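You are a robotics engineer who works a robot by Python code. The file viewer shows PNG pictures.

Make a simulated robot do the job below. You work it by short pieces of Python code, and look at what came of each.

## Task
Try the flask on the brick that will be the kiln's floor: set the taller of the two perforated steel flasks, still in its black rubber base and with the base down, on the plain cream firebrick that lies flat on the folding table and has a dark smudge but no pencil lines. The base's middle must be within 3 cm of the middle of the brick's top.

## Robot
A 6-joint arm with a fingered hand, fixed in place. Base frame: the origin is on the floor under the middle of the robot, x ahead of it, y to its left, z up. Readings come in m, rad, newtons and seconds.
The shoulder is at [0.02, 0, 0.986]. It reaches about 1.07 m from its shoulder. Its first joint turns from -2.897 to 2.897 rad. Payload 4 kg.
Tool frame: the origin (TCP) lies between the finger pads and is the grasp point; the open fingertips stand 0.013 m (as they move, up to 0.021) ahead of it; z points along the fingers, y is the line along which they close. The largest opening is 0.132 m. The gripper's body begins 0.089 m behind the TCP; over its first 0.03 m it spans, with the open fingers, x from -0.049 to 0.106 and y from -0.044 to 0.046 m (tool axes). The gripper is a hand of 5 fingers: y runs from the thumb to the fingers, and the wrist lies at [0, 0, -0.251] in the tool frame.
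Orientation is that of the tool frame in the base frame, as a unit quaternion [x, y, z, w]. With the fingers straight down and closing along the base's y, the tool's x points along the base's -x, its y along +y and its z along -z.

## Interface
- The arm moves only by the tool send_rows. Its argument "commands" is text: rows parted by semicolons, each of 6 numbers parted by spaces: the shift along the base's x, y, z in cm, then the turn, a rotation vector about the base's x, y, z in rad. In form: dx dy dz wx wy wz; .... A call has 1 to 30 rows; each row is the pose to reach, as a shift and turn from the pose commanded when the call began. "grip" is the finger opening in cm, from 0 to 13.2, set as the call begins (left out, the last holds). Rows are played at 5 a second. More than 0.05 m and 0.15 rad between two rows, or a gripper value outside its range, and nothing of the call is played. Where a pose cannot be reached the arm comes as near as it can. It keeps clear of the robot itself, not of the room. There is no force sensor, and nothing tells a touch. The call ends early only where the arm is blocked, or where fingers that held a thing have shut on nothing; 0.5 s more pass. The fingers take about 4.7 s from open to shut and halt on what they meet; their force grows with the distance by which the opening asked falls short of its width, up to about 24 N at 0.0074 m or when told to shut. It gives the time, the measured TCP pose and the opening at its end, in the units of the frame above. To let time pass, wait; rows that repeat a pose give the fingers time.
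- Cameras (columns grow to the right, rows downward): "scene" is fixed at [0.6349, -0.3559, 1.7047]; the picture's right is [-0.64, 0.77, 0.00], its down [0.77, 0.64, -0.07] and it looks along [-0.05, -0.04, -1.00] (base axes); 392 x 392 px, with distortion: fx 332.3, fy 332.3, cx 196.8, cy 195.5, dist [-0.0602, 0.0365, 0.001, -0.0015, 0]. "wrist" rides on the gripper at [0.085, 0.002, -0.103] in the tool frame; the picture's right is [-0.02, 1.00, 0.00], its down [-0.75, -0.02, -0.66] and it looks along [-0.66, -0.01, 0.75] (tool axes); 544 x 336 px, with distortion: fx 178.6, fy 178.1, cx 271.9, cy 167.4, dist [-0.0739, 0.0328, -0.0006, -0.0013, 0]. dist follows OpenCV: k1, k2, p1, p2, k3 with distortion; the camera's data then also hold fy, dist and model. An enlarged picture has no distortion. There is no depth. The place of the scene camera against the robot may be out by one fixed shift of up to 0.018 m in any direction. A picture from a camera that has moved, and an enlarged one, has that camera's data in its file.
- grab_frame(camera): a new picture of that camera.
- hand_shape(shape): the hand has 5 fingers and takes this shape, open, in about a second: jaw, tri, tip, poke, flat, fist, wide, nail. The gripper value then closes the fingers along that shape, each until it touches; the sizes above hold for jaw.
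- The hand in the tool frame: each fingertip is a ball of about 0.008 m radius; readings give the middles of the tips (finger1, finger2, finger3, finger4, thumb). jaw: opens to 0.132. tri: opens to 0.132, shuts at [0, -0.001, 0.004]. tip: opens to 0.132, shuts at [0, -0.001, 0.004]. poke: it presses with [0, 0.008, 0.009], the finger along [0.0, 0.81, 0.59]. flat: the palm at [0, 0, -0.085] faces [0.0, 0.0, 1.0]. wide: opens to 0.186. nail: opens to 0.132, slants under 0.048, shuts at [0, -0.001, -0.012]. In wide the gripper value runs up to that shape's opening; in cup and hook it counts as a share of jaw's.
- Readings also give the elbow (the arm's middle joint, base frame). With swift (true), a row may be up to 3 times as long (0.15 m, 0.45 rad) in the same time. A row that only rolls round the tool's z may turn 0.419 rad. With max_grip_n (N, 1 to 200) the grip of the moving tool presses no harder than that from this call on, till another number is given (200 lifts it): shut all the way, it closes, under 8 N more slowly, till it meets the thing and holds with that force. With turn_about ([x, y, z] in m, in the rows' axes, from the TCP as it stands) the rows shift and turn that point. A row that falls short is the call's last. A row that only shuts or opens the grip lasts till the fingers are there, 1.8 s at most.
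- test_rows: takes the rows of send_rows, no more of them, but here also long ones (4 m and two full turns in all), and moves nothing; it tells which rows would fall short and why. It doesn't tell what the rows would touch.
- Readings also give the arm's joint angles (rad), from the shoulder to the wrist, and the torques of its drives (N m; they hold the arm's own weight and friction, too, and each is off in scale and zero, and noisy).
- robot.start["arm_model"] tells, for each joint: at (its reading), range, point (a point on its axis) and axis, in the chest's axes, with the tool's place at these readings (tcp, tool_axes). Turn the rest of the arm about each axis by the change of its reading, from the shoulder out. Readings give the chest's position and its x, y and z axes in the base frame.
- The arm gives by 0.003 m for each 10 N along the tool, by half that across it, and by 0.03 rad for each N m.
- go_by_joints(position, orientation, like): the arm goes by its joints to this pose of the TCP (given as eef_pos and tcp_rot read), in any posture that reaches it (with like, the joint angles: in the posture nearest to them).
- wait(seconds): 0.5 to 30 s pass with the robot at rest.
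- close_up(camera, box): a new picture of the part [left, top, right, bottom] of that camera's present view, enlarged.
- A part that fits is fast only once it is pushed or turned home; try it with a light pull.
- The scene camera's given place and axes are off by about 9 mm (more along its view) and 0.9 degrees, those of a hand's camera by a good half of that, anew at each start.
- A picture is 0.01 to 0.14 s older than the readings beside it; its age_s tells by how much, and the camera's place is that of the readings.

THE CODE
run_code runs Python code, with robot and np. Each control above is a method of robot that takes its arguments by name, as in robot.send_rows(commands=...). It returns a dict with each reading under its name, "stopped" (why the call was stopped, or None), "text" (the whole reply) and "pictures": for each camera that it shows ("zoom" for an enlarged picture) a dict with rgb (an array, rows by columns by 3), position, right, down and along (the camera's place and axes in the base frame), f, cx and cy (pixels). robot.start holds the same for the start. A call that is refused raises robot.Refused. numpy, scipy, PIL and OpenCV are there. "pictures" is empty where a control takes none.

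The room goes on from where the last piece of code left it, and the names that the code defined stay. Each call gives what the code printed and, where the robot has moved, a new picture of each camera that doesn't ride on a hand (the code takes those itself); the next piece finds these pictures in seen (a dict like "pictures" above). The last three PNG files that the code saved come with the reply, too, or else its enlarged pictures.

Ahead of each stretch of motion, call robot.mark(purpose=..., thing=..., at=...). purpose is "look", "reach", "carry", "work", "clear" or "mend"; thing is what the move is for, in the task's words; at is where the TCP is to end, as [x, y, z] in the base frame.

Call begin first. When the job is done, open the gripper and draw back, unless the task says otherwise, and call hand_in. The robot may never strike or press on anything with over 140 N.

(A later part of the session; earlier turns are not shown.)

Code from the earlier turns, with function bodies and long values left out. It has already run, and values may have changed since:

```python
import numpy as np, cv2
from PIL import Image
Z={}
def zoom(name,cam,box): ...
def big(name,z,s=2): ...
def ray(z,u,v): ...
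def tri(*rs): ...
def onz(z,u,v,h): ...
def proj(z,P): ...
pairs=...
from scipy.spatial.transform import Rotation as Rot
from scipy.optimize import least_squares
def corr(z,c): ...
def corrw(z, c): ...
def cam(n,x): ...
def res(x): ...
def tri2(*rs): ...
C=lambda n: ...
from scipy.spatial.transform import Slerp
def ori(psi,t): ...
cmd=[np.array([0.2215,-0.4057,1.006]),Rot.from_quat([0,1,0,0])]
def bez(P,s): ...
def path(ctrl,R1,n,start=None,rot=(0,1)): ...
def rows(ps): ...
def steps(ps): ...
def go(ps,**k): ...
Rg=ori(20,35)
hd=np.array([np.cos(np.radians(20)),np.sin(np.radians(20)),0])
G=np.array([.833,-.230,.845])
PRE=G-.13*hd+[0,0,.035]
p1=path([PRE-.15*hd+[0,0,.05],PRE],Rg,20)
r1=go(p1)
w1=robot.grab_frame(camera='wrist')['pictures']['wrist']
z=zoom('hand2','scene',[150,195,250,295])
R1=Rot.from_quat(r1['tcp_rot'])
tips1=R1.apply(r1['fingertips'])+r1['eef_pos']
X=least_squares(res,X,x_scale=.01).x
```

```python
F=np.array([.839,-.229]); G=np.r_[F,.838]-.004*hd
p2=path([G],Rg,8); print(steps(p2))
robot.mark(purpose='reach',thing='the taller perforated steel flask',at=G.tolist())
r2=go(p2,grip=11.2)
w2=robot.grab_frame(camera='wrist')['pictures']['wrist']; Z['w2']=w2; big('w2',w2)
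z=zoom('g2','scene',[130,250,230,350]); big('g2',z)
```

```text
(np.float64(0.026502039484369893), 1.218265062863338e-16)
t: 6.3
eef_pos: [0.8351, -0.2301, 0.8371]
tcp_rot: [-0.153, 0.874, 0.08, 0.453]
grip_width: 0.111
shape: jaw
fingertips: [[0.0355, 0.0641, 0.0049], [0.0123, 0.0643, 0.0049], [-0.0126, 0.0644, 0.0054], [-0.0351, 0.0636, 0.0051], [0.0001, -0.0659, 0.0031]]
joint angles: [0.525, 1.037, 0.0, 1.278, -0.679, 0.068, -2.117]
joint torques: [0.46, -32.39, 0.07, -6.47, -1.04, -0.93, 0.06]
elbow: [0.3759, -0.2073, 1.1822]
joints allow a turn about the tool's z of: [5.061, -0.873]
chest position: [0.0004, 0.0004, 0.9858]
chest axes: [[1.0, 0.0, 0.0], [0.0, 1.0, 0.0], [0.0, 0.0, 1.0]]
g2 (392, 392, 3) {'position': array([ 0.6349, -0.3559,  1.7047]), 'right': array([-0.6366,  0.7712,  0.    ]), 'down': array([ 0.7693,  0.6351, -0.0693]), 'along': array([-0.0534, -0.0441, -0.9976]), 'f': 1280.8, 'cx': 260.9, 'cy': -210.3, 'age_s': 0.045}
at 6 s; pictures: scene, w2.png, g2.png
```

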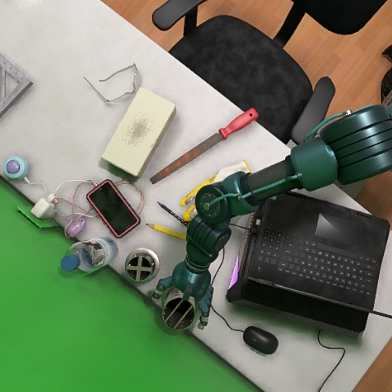

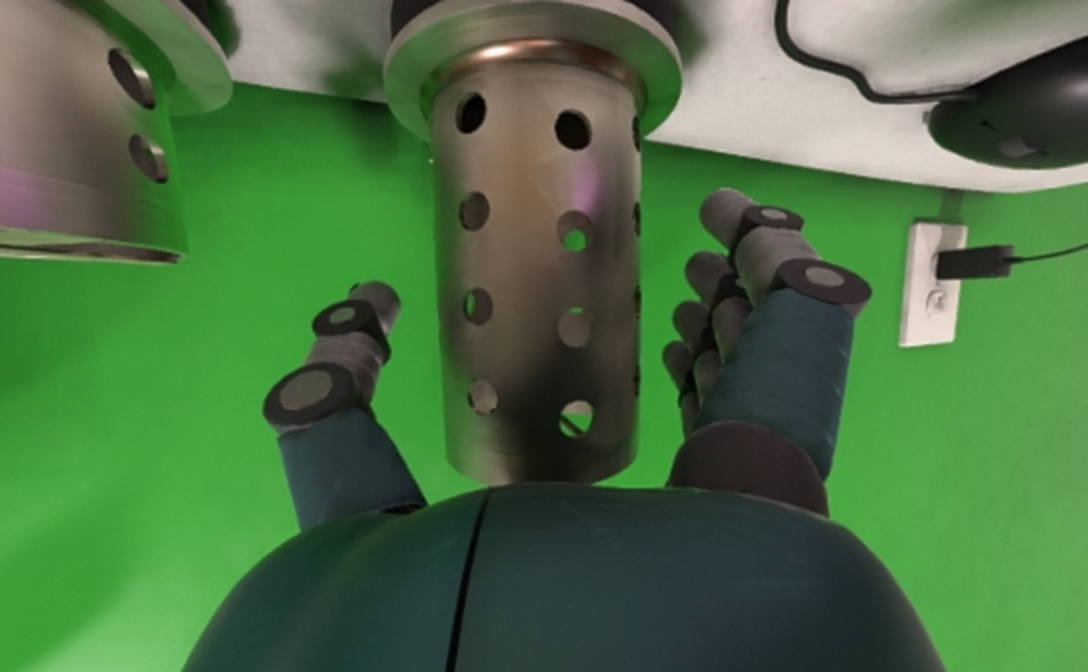

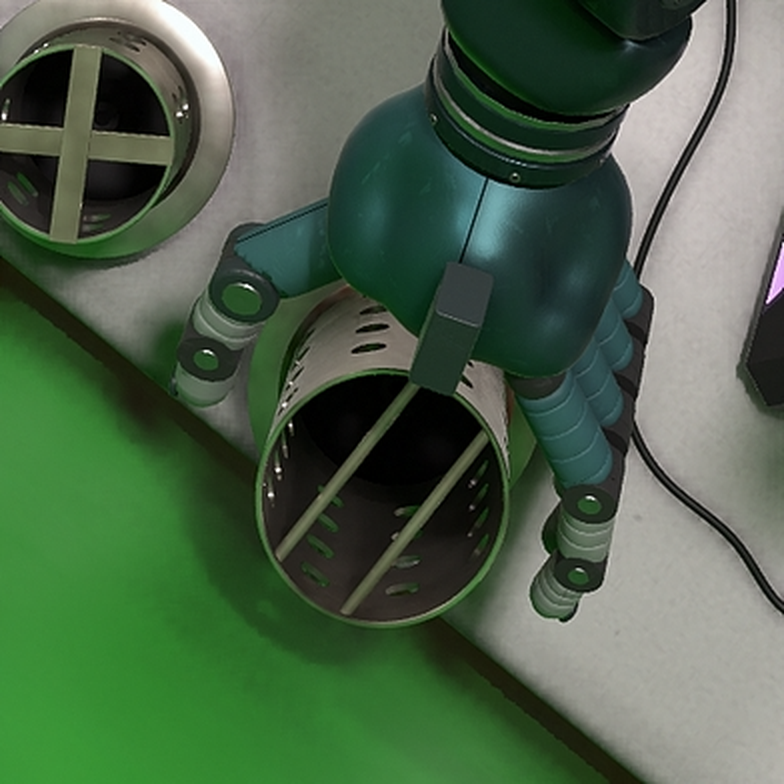

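```python
r3=go([tuple(cmd)],grip=6.0)
w3=robot.grab_frame(camera='wrist')['pictures']['wrist']; Z['w3']=w3; big('w3',w3)
z=zoom('g3','scene',[130,250,230,350]); big('g3',z)
```

```text
t: 8.1
eef_pos: [0.8352, -0.2296, 0.8375]
tcp_rot: [-0.154, 0.874, 0.081, 0.453]
grip_width: 0.0697
shape: jaw
fingertips: [[0.0348, 0.0391, 0.0043], [0.0118, 0.043, 0.0053], [-0.0115, 0.0435, 0.0052], [-0.0354, 0.0407, 0.0045], [0.0002, -0.0454, 0.0031]]
joint angles: [0.525, 1.037, 0.0, 1.278, -0.681, 0.07, -2.117]
joint torques: [1.82, -31.47, -0.12, -7.51, -0.5, -1.12, 0.15]
elbow: [0.3759, -0.2073, 1.1822]
joints allow a turn about the tool's z of: [5.061, -0.873]
chest position: [0.0004, 0.0004, 0.9858]
chest axes: [[1.0, 0.0, 0.0], [0.0, 1.0, 0.0], [0.0, 0.0, 1.0]]
g3 (392, 392, 3) {'position': array([ 0.6349, -0.3559,  1.7047]), 'right': array([-0.6366,  0.7712,  0.    ]), 'down': array([ 0.7693,  0.6351, -0.0693]), 'along': array([-0.0534, -0.0441, -0.9976]), 'f': 1280.8, 'cx': 260.9, 'cy': -210.3, 'age_s': 0.051}
at 8 s; pictures: scene, w3.png, g3.png
```

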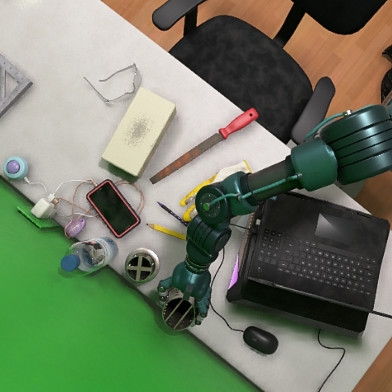

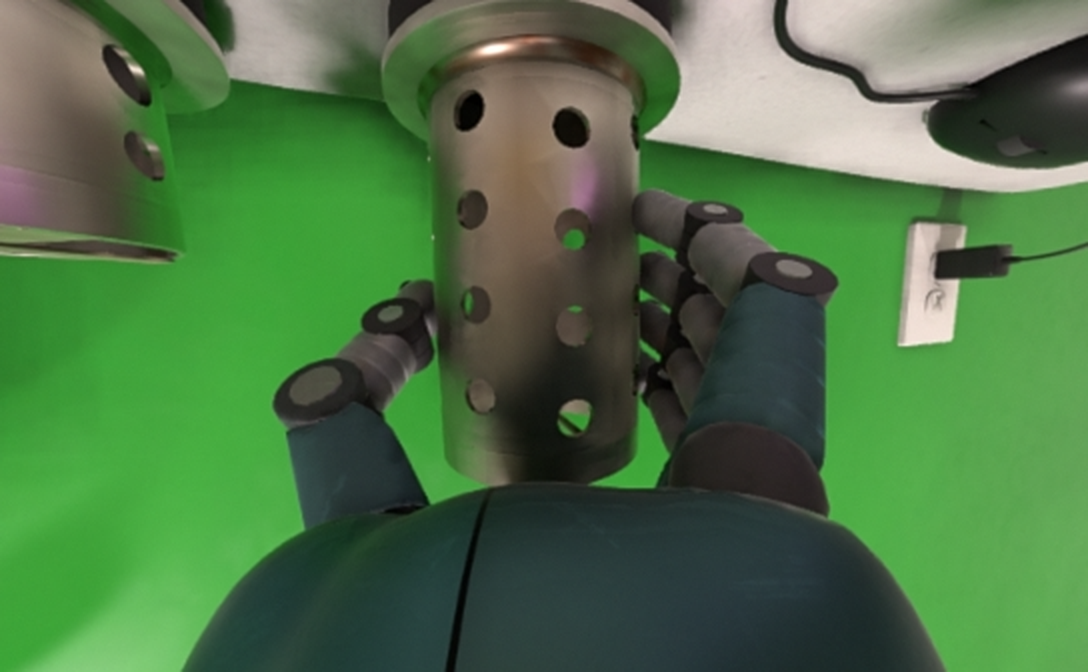

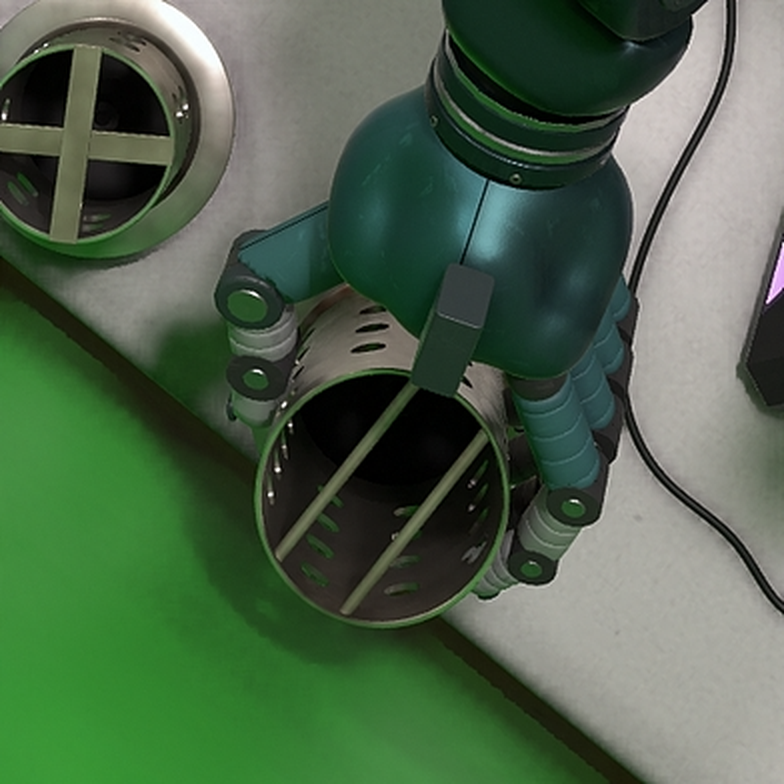

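```python
B=np.array([onz(C('brick'),u,v,.798) for u,v in [(201,25),(323,89),(189,345),(58,277)]]);print(B,B.mean(0)); BC=B.mean(0)
robot.mark(purpose='carry',thing='the taller flask in its rubber base',at=[BC[0],BC[1],.902])
p3=path([G+[0,0,.03],G+[0,0,.05]-.012*hd],Rg,6); print(steps(p3))
r4=go(p3)
w4=robot.grab_frame(camera='wrist')['pictures']['wrist']; Z['w4']=w4; big('w4',w4)
z=zoom('g4','scene',[130,250,230,350]); big('g4',z)
```

```text
[[ 0.4405 -0.6928  0.798 ]
 [ 0.4198 -0.5848  0.798 ]
 [ 0.6439 -0.5374  0.798 ]
 [ 0.6669 -0.6512  0.798 ]] [ 0.5428 -0.6165  0.798 ]
(np.float64(0.013005828163645336), 0.0)
t: 9.6
eef_pos: [0.8232, -0.2353, 0.8882]
tcp_rot: [-0.152, 0.875, 0.079, 0.453]
grip_width: 0.0694
shape: jaw
fingertips: [[0.0344, 0.0391, 0.0057], [0.0122, 0.0434, 0.0061], [-0.0115, 0.0435, 0.0052], [-0.0351, 0.0394, 0.0052], [0.0002, -0.0454, 0.0031]]
joint angles: [0.541, 0.951, 0.0, 1.309, -0.693, 0.117, -2.089]
joint torques: [0.19, -35.92, -0.17, -9.64, -2.06, -2.18, 0.09]
elbow: [0.3589, -0.2029, 1.2193]
joints allow a turn about the tool's z of: [5.061, -0.873]
chest position: [0.0005, 0.0004, 0.9858]
chest axes: [[1.0, 0.0, -0.0001], [0.0, 1.0, 0.0], [0.0001, 0.0, 1.0]]
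g4 (392, 392, 3) {'position': array([ 0.6349, -0.3559,  1.7047]), 'right': array([-0.6366,  0.7712,  0.    ]), 'down': array([ 0.7693,  0.6351, -0.0693]), 'along': array([-0.0534, -0.0441, -0.9976]), 'f': 1280.8, 'cx': 260.9, 'cy': -210.3, 'age_s': 0.023}
at 10 s; pictures: scene, w4.png, g4.png
```

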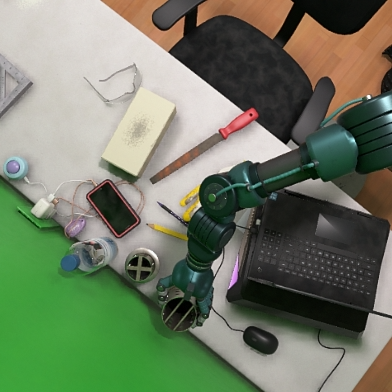

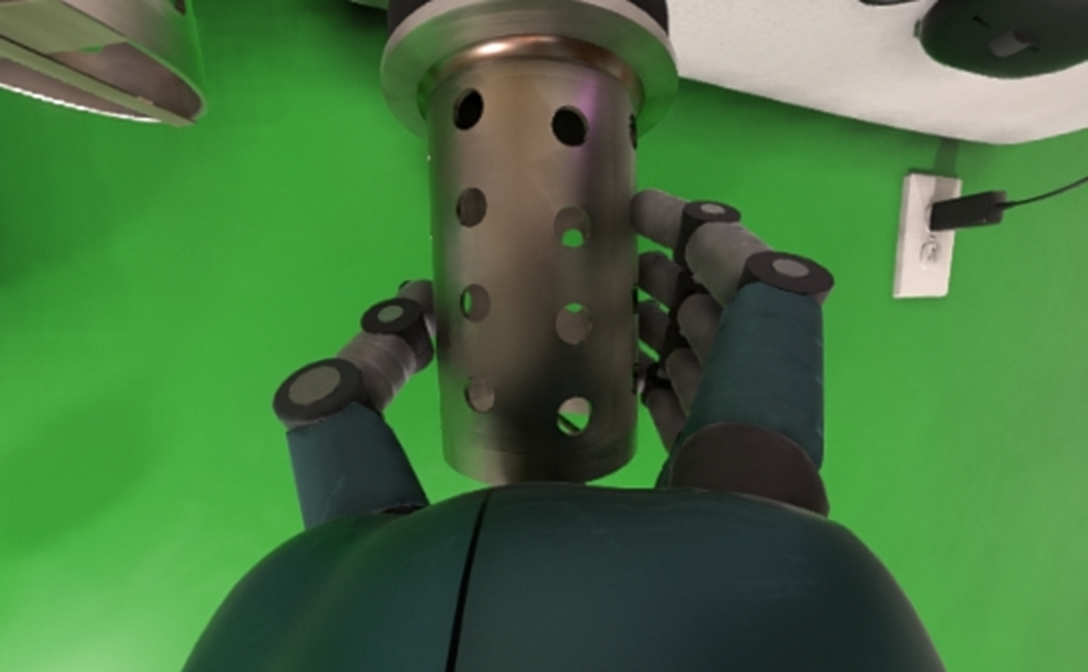

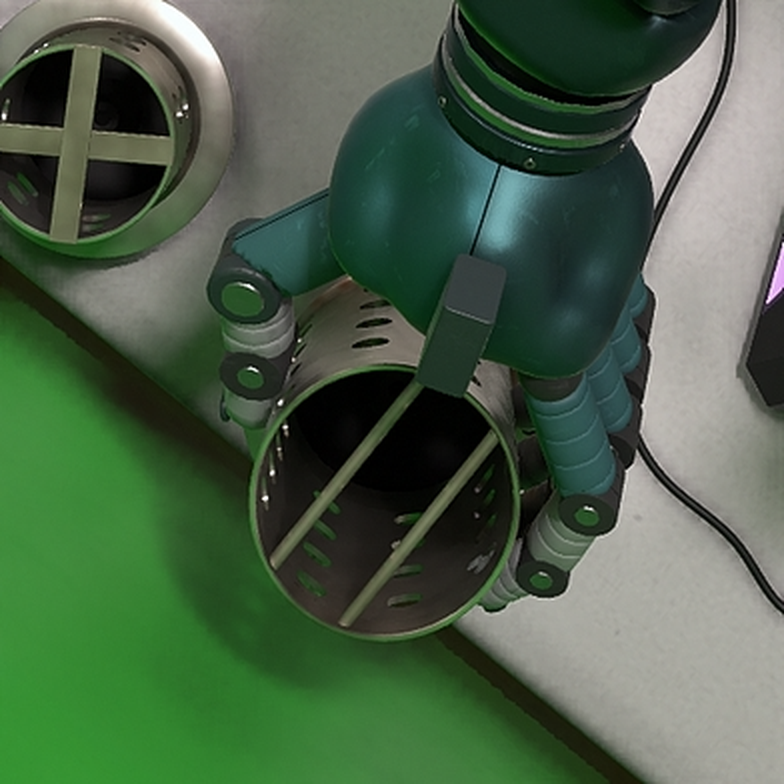

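```python
Rp=ori(-15,35); hp=np.array([np.cos(np.radians(-15)),np.sin(np.radians(-15)),0])
PL=np.r_[BC[:2],.902]-.004*hp
p4=path([[.77,-.265,.965],[.60,-.52,.975],PL+[0,0,.075],PL+[0,0,.022]],Rp,24,rot=(.05,.9)); print(steps(p4))
for p,R in p4:
    pts=R.apply([[0,.09,-.03],[.035,.09,-.04],[0,.05,-.13],[0,.06,-.251]])+p
    print(p,'bottom %.3f'%(p[2]-.104),'short %.3f'%(np.linalg.norm(p[:2]-[.832,-.374])-.09),'bottle %.3f'%(np.linalg.norm(p[:2]-[.855,-.485])-.13),'screen %.3f'%np.linalg.norm(pts[:,:2]-[.645,-.143],axis=1).min())
print(robot.test_rows(commands=rows(p4))['text'])
```

```text
(np.float64(0.03327213238575991), 0.046902302059753945)
[ 0.8228 -0.2352  0.8897] bottom 0.786 short 0.049 bottle 0.122 screen 0.101
[ 0.819  -0.2377  0.8944] bottom 0.790 short 0.047 bottle 0.120 screen 0.098
[ 0.8127 -0.2428  0.9013] bottom 0.797 short 0.043 bottle 0.116 screen 0.093
[ 0.8036 -0.2512  0.9094] bottom 0.805 short 0.036 bottle 0.109 screen 0.089
[ 0.7922 -0.263   0.9178] bottom 0.814 short 0.028 bottle 0.101 screen 0.086
[ 0.7787 -0.2783  0.926 ] bottom 0.822 short 0.020 bottle 0.090 screen 0.086
[ 0.7634 -0.2967  0.9336] bottom 0.830 short 0.013 bottle 0.079 screen 0.091
[ 0.7467 -0.3177  0.9405] bottom 0.837 short 0.012 bottle 0.069 screen 0.102
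[ 0.7288 -0.3409  0.9467] bottom 0.843 short 0.018 bottle 0.062 screen 0.119
[ 0.7102 -0.3658  0.952 ] bottom 0.848 short 0.032 bottle 0.058 screen 0.140
[ 0.6912 -0.392   0.9565] bottom 0.852 short 0.052 bottle 0.058 screen 0.162
[ 0.6719 -0.4189  0.9601] bottom 0.856 short 0.076 bottle 0.065 screen 0.187
[ 0.6528 -0.446   0.9628] bottom 0.859 short 0.103 bottle 0.076 screen 0.213
[ 0.6342 -0.4729  0.9646] bottom 0.861 short 0.131 bottle 0.091 screen 0.240
[ 0.6164 -0.4989  0.9654] bottom 0.861 short 0.159 bottle 0.109 screen 0.267
[ 0.5996 -0.5236  0.9652] bottom 0.861 short 0.186 bottle 0.128 screen 0.293
[ 0.5842 -0.5466  0.9638] bottom 0.860 short 0.212 bottle 0.148 screen 0.318
[ 0.5704 -0.5674  0.961 ] bottom 0.857 short 0.235 bottle 0.166 screen 0.340
[ 0.5585 -0.5854  0.9567] bottom 0.853 short 0.256 bottle 0.183 screen 0.360
[ 0.549  -0.5999  0.9503] bottom 0.846 short 0.272 bottle 0.197 screen 0.376
[ 0.5425 -0.6099  0.9417] bottom 0.838 short 0.283 bottle 0.206 screen 0.387
[ 0.5396 -0.6144  0.9326] bottom 0.829 short 0.289 bottle 0.211 screen 0.393
[ 0.539  -0.6154  0.9262] bottom 0.822 short 0.290 bottle 0.212 screen 0.394
[ 0.5389 -0.6155  0.924 ] bottom 0.820 short 0.290 bottle 0.212 screen 0.394
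every row is in reach
fingertips at the last pose, as now bent (base frame): [[0.534, -0.574, 0.891], [0.548, -0.574, 0.91], [0.561, -0.576, 0.931], [0.572, -0.584, 0.949], [0.529, -0.661, 0.922]]
at 10 s; pictures: scene
```

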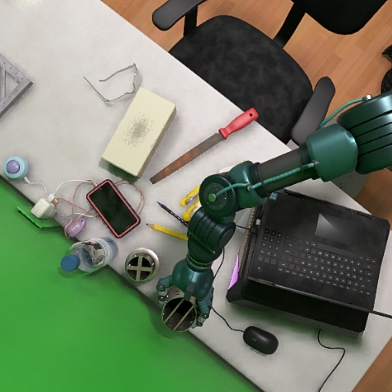

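```python
p4=path([[.772,-.255,.995],[.60,-.52,.965],PL+[0,0,.07],PL+[0,0,.022]],Rp,24,rot=(.05,.9)); print(steps(p4))
robot.mark(purpose='carry',thing='the taller flask in its rubber base, to the cream firebrick',at=PL.tolist())
r5=go(p4)
w5=robot.grab_frame(camera='wrist')['pictures']['wrist']; Z['w5']=w5; big('w5',w5)
z=zoom('b5','scene',[85,80,195,190]); big('b5',z)
```

```text
(np.float64(0.033602413489644205), 0.046902302059753945)
t: 14.7
eef_pos: [0.5382, -0.6152, 0.9233]
tcp_rot: [0.116, 0.879, -0.062, 0.459]
grip_width: 0.0694
shape: jaw
fingertips: [[0.0344, 0.0391, 0.0057], [0.0122, 0.0434, 0.0061], [-0.0115, 0.0435, 0.0052], [-0.0351, 0.0394, 0.0052], [0.0002, -0.0454, 0.0031]]
joint angles: [1.136, 0.834, 0.0, 1.457, -0.682, 0.08, -2.107]
joint torques: [0.22, -34.17, 0.03, -9.52, -2.14, -2.36, 0.04]
elbow: [0.1714, -0.328, 1.2598]
joints allow a turn about the tool's z of: [5.061, -0.873]
chest position: [0.0005, 0.0003, 0.9858]
chest axes: [[1.0, 0.0, -0.0001], [0.0, 1.0, 0.0001], [0.0001, -0.0001, 1.0]]
b5 (392, 392, 3) {'position': array([ 0.6349, -0.3559,  1.7047]), 'right': array([-0.6366,  0.7712,  0.    ]), 'down': array([ 0.7693,  0.6351, -0.0693]), 'along': array([-0.0534, -0.0441, -0.9976]), 'f': 1168.4, 'cx': 397.8, 'cy': 411.1, 'age_s': 0.04}
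at 15 s; pictures: scene, w5.png, b5.png
```

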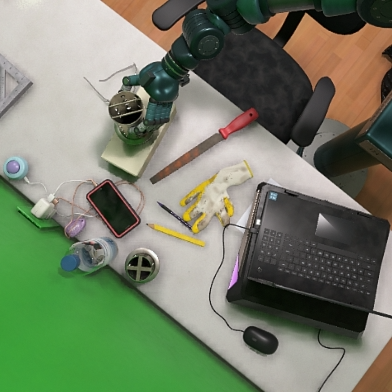

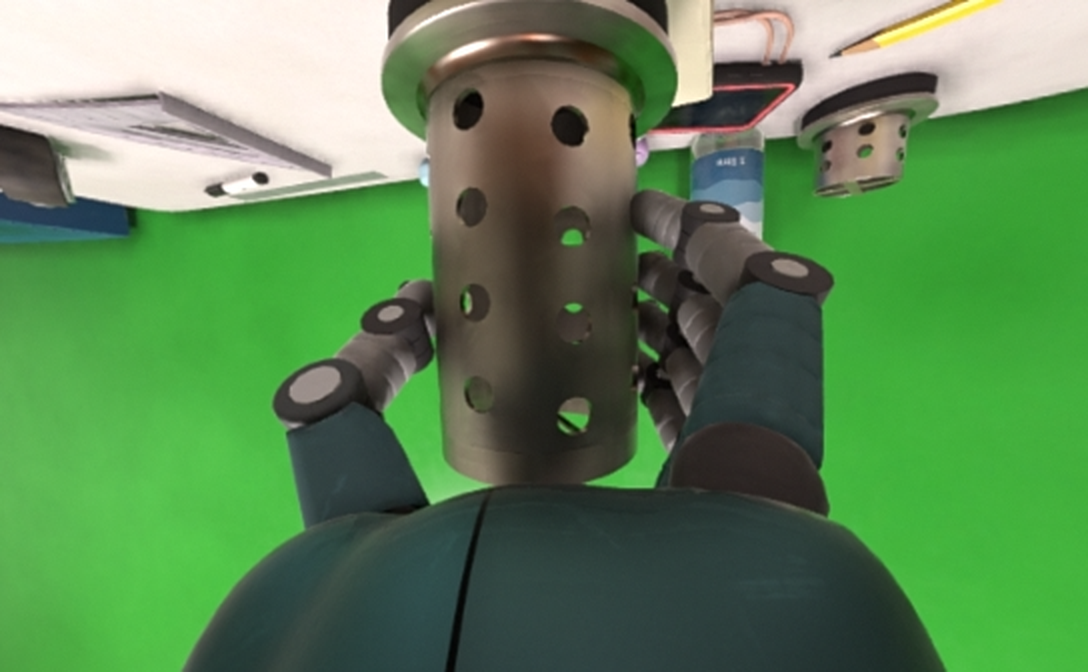

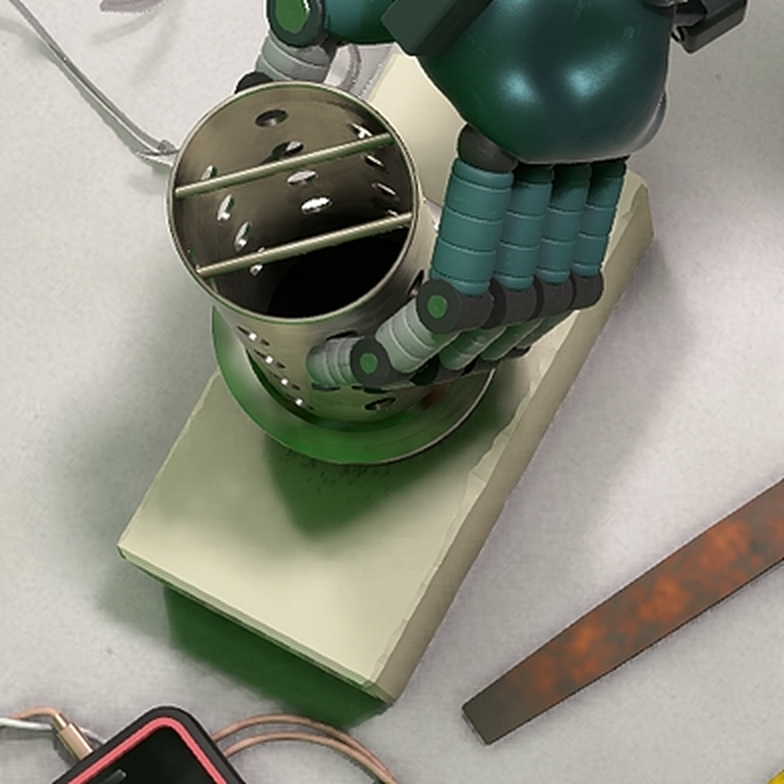

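```python
print('flange',onz(C('b5'),355/2,322/2,.840),'top',onz(C('b5'),293/2,201/2,.974),'brick',BC)
pairs['penciltip']=(('wfl',76/2,233/2),('left',716/2,409/2),('w5',829/2-.5,57/2-.5))
pairs['brickTopFar']=(('wbr',610/2,557/2),('brick',187,343),('w5',711/2-.5,99/2-.5))
pairs['hole1']=pairs['hole1'][:3]+(('w2',471/2-.5,112/2-.5),)
pairs['hole2']=pairs['hole2'][:3]+(('w2',573/2-.5,130/2-.5),)
pairs['hole3']=pairs['hole3'][:2]+(('w2',483/2-.5,397/2-.5),)
pairs['hole4']=pairs['hole4'][:2]+(('w2',576/2-.5,419/2-.5),)
X=least_squares(res,X,x_scale=.01).x; print(X)
for k,obs in pairs.items():
    p,e=tri2(*[ray(cam(a[0],X),*a[1:]) for a in obs]); print(k,p,np.linalg.norm(e,axis=1).max().round(4))
print('flange',onz(C('b5'),355/2,322/2,.840),'top',onz(C('b5'),293/2,201/2,.974),'brick',np.mean([onz(C('brick'),u,v,.798) for u,v in [(201,25),(323,89),(189,345),(58,277)]],0))
print('base front bottom edge', [onz(C('w1z'),532/2,131/2,h) for h in (.73,.734,.738)])
```

```text
flange [ 0.5414 -0.624   0.84  ] top [ 0.5378 -0.6216  0.974 ] brick [ 0.5428 -0.6165  0.798 ]
[-0.0011  0.0077  0.0033  0.0117  0.0015 -0.0118  0.002   0.0006 -0.0044
 -0.006   0.0006  0.0026]
file1 [ 0.6303 -0.5159  0.7393] 0.0001
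file2 [ 0.6362 -0.4989  0.737 ] 0.0006
pencilend [ 0.6768 -0.2718  0.7387] 0.0002
spot [ 0.7666 -0.2575  0.7347] 0.0003
brickTopNear [ 0.4237 -0.5853  0.7939] 0.0002
brickTopFar [ 0.645  -0.5391  0.7989] 0.0008
brickBotFar [ 0.6485 -0.5417  0.7324] 0.0003
brickBotNear [ 0.4237 -0.5823  0.7353] 0.0003
penciltip [ 0.7373 -0.4424  0.7377] 0.0004
pentip [ 0.6668 -0.4601  0.74  ] 0.0007
paper [ 0.4027 -0.2416  0.7363] 0.0001
paper2 [ 0.5818 -0.2348  0.7334] 0.001
hole1 [ 0.8137 -0.2567  0.7743] 0.0004
hole2 [ 0.8007 -0.2299  0.7815] 0.0003
hole3 [ 0.8133 -0.2566  0.8594] 0.0006
hole4 [ 0.8009 -0.2297  0.8658] 0.0007
shole1 [ 0.8036 -0.3826  0.7692] 0.0
shole2 [ 0.8072 -0.3538  0.7739] 0.0001
flange [ 0.5429 -0.6234  0.84  ] top [ 0.5391 -0.6213  0.974 ] brick [ 0.5443 -0.6159  0.798 ]
base front bottom edge [array([ 0.8034, -0.2397,  0.73  ]), array([ 0.797 , -0.2419,  0.734 ]), array([ 0.7906, -0.2441,  0.738 ])]
at 15 s; pictures: none, as the robot has not moved
```

```python
PL2=PL+[.001,.006,-.0015]
robot.mark(purpose='carry',thing='the taller flask in its rubber base, onto the cream firebrick',at=PL2.tolist())
p5=path([PL2+[0,0,.014],PL2],Rp,7)
r6=go(p5)
w6=robot.grab_frame(camera='wrist')['pictures']['wrist']; Z['w6']=w6; big('w6',w6)
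z=zoom('b6','scene',[85,80,195,190]); big('b6',z)
```

```text
t: 16.3
eef_pos: [0.5401, -0.6095, 0.9018]
tcp_rot: [0.116, 0.879, -0.061, 0.459]
grip_width: 0.0694
shape: jaw
fingertips: [[0.0354, 0.0395, 0.0053], [0.0122, 0.0434, 0.0061], [-0.0115, 0.0435, 0.0052], [-0.035, 0.0389, 0.0056], [0.0002, -0.0454, 0.0031]]
joint angles: [1.131, 0.855, 0.0, 1.491, -0.677, 0.037, -2.135]
joint torques: [1.93, -30.35, 0.02, -7.17, -1.08, -1.36, -0.03]
elbow: [0.1789, -0.3328, 1.2531]
joints allow a turn about the tool's z of: [5.061, -0.873]
chest position: [0.0005, 0.0004, 0.9858]
chest axes: [[1.0, 0.0, -0.0001], [0.0, 1.0, 0.0], [0.0001, 0.0, 1.0]]
b6 (392, 392, 3) {'position': array([ 0.6349, -0.3559,  1.7047]), 'right': array([-0.6366,  0.7712,  0.    ]), 'down': array([ 0.7693,  0.6351, -0.0693]), 'along': array([-0.0534, -0.0441, -0.9976]), 'f': 1168.4, 'cx': 397.8, 'cy': 411.1, 'age_s': 0.045}
at 16 s; pictures: scene, w6.png, b6.png
```

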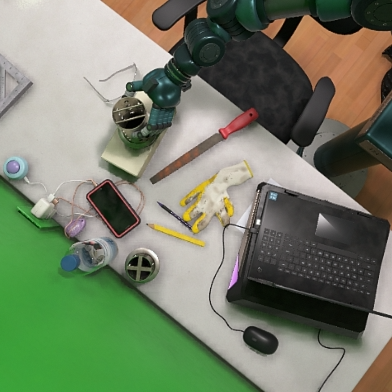

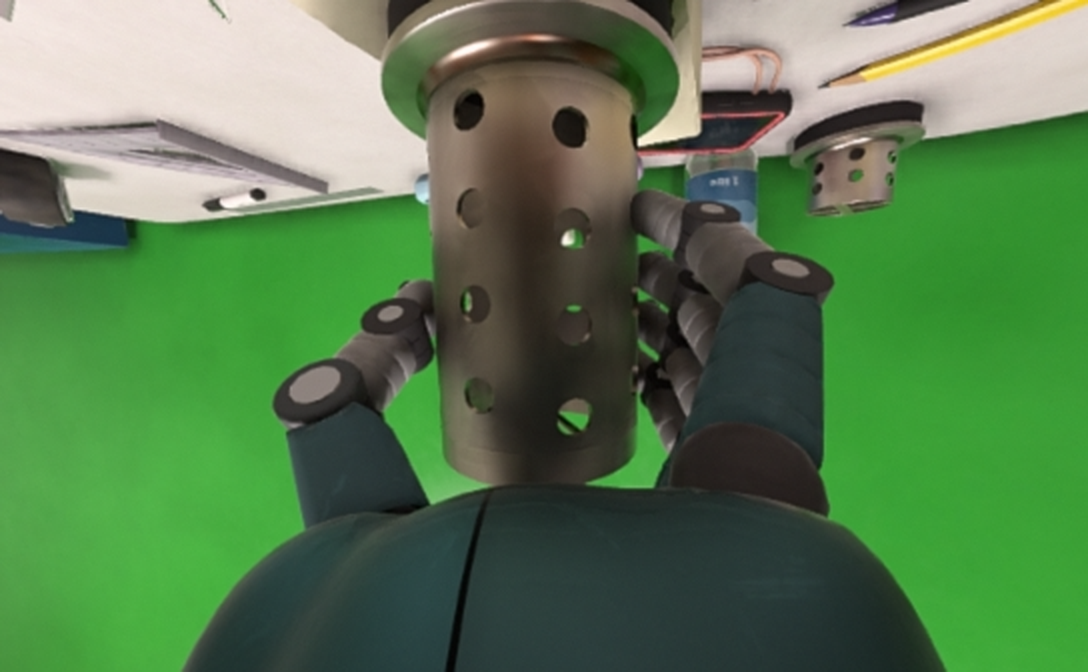

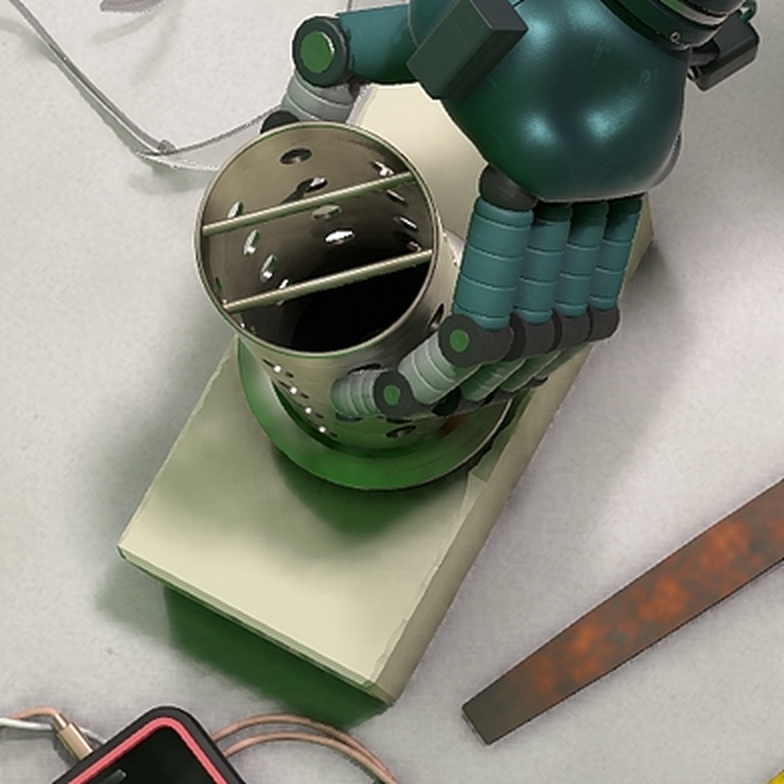

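```python
OUT=PL2-.14*hp+[0,0,.05]
robot.mark(purpose='clear',thing='the taller flask on the cream firebrick',at=OUT.tolist())
r7=go([tuple(cmd)],grip=11.5)
if r7['grip_width']>.105:
    r8=go(path([PL2-.06*hp+[0,0,.008],OUT],Rp,8))
w8=robot.grab_frame(camera='wrist')['pictures']['wrist']; Z['w8']=w8; big('w8',w8)
z=zoom('b8','scene',[85,80,195,190]); big('b8',z)
```

```text
t: 18.3
eef_pos: [0.54, -0.6099, 0.9005]
tcp_rot: [0.115, 0.878, -0.062, 0.46]
grip_width: 0.1138
shape: jaw
fingertips: [[0.0359, 0.0652, 0.0063], [0.0123, 0.065, 0.0049], [-0.012, 0.0658, 0.005], [-0.0354, 0.0652, 0.0046], [0.0001, -0.0684, 0.0032]]
joint angles: [1.129, 0.857, 0.0, 1.492, -0.677, 0.031, -2.14]
joint torques: [0.36, -29.25, -0.03, -6.7, -1.19, -0.84, 0.11]
elbow: [0.1782, -0.3356, 1.2535]
joints allow a turn about the tool's z of: [5.061, -0.873]
chest position: [0.0004, 0.0004, 0.9858]
chest axes: [[1.0, 0.0, 0.0], [0.0, 1.0, 0.0], [0.0, 0.0, 1.0]]
t: 20.2
eef_pos: [0.4046, -0.5719, 0.9506]
tcp_rot: [0.116, 0.88, -0.06, 0.457]
grip_width: 0.1139
shape: jaw
fingertips: [[0.0359, 0.0652, 0.0063], [0.0123, 0.065, 0.0049], [-0.012, 0.0658, 0.005], [-0.0354, 0.0652, 0.0046], [0.0001, -0.0684, 0.0032]]
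joint angles: [1.337, 0.646, 0.0, 1.806, -0.806, 0.066, -2.316]
joint torques: [-0.07, -23.57, -0.01, -6.0, -1.51, -0.62, 0.1]
elbow: [0.0907, -0.299, 1.3215]
joints allow a turn about the tool's z of: [5.236, -0.698]
chest position: [0.0004, 0.0004, 0.9858]
chest axes: [[1.0, 0.0, 0.0], [0.0, 1.0, 0.0], [0.0, 0.0, 1.0]]
b8 (392, 392, 3) {'position': array([ 0.6349, -0.3559,  1.7047]), 'right': array([-0.6366,  0.7712,  0.    ]), 'down': array([ 0.7693,  0.6351, -0.0693]), 'along': array([-0.0534, -0.0441, -0.9976]), 'f': 1168.4, 'cx': 397.8, 'cy': 411.1, 'age_s': 0.025}
at 20 s; pictures: scene, w8.png, b8.png
```

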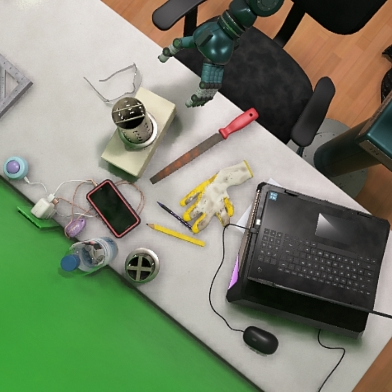

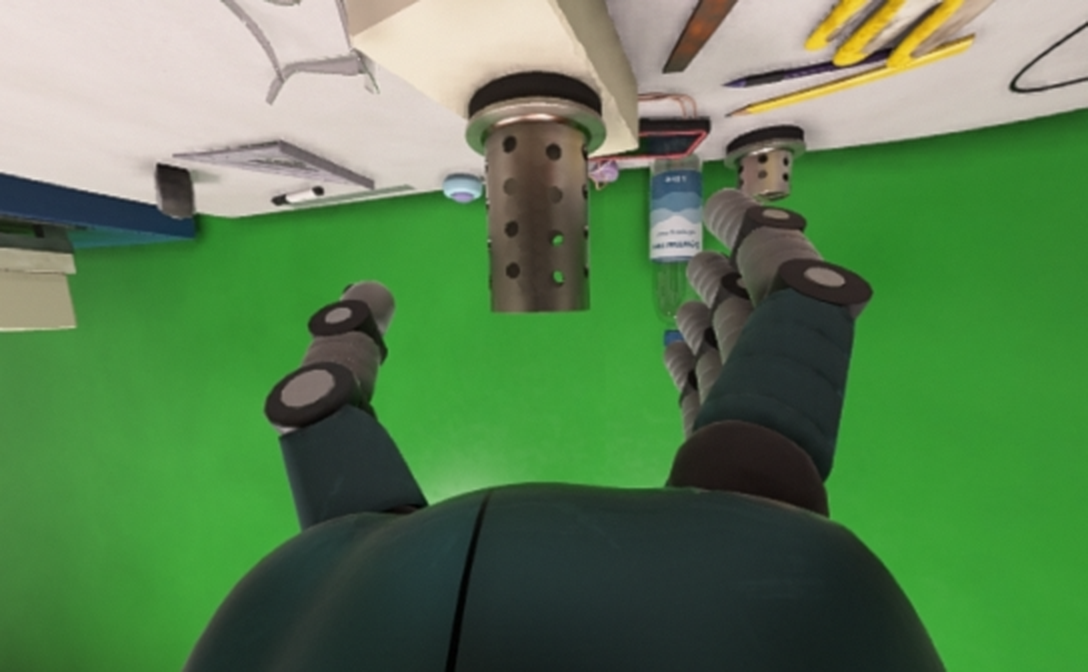

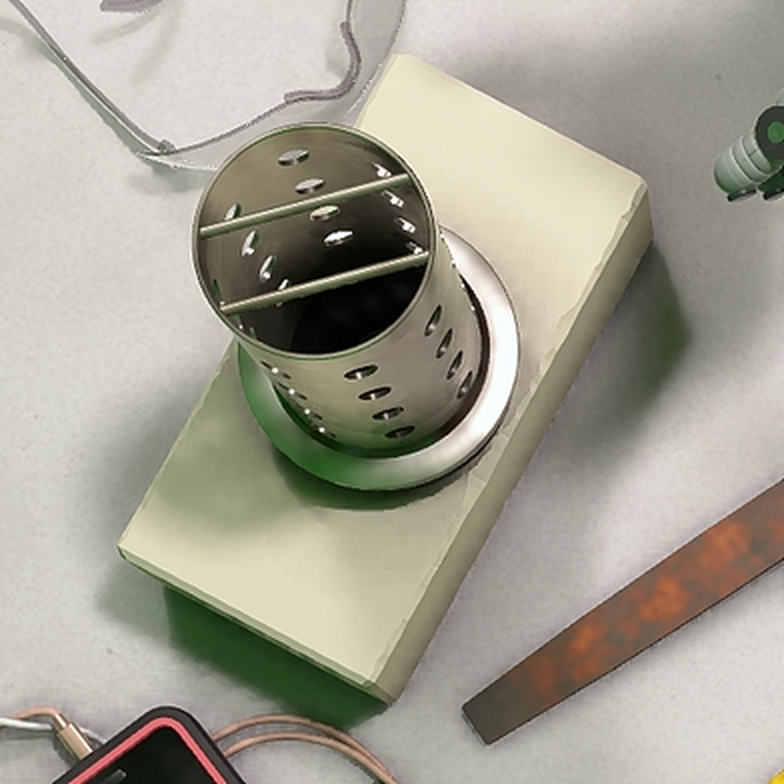

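```python
fc=onz(C('b8'),379/2,352/2,.8185); bc=np.mean([onz(C('b8'),u,v,.798) for u,v in [(201,25),(323,89),(189,345),(58,277)]],0)
print(fc,bc,np.linalg.norm((fc-bc)[:2]),onz(C('b8'),314/2,240/2,.952))
a=robot.start['pictures']['scene']['rgb']; b=robot.grab_frame(camera='scene')['pictures']['scene']['rgb']
Image.fromarray(np.hstack([a,b,np.clip(3*np.abs(a.astype(int)-b),0,255).astype('uint8')])).save('cmp.png')
```

```text
[ 0.5439 -0.6156  0.8185] [ 0.5443 -0.6159  0.798 ] 0.0005383776924355936 [ 0.542  -0.6158  0.952 ]
at 20 s; pictures: cmp.png
```

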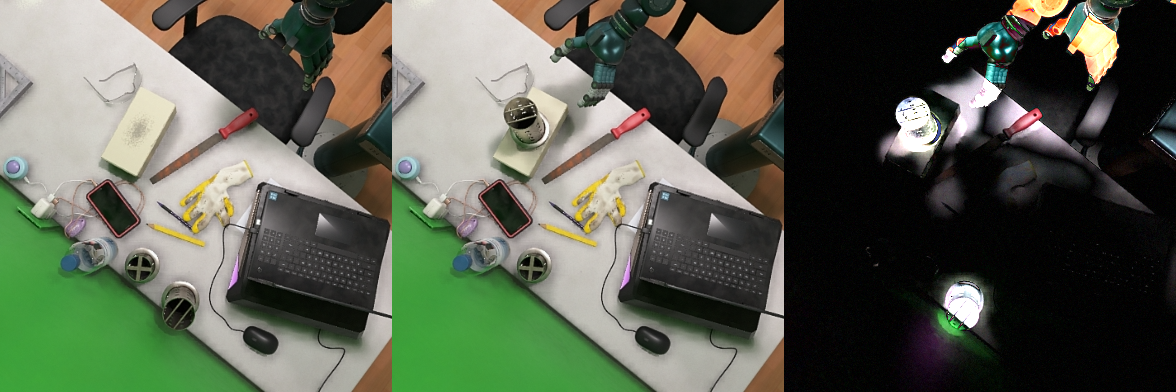

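Request:
hand_in()

```text
Handed in.
```

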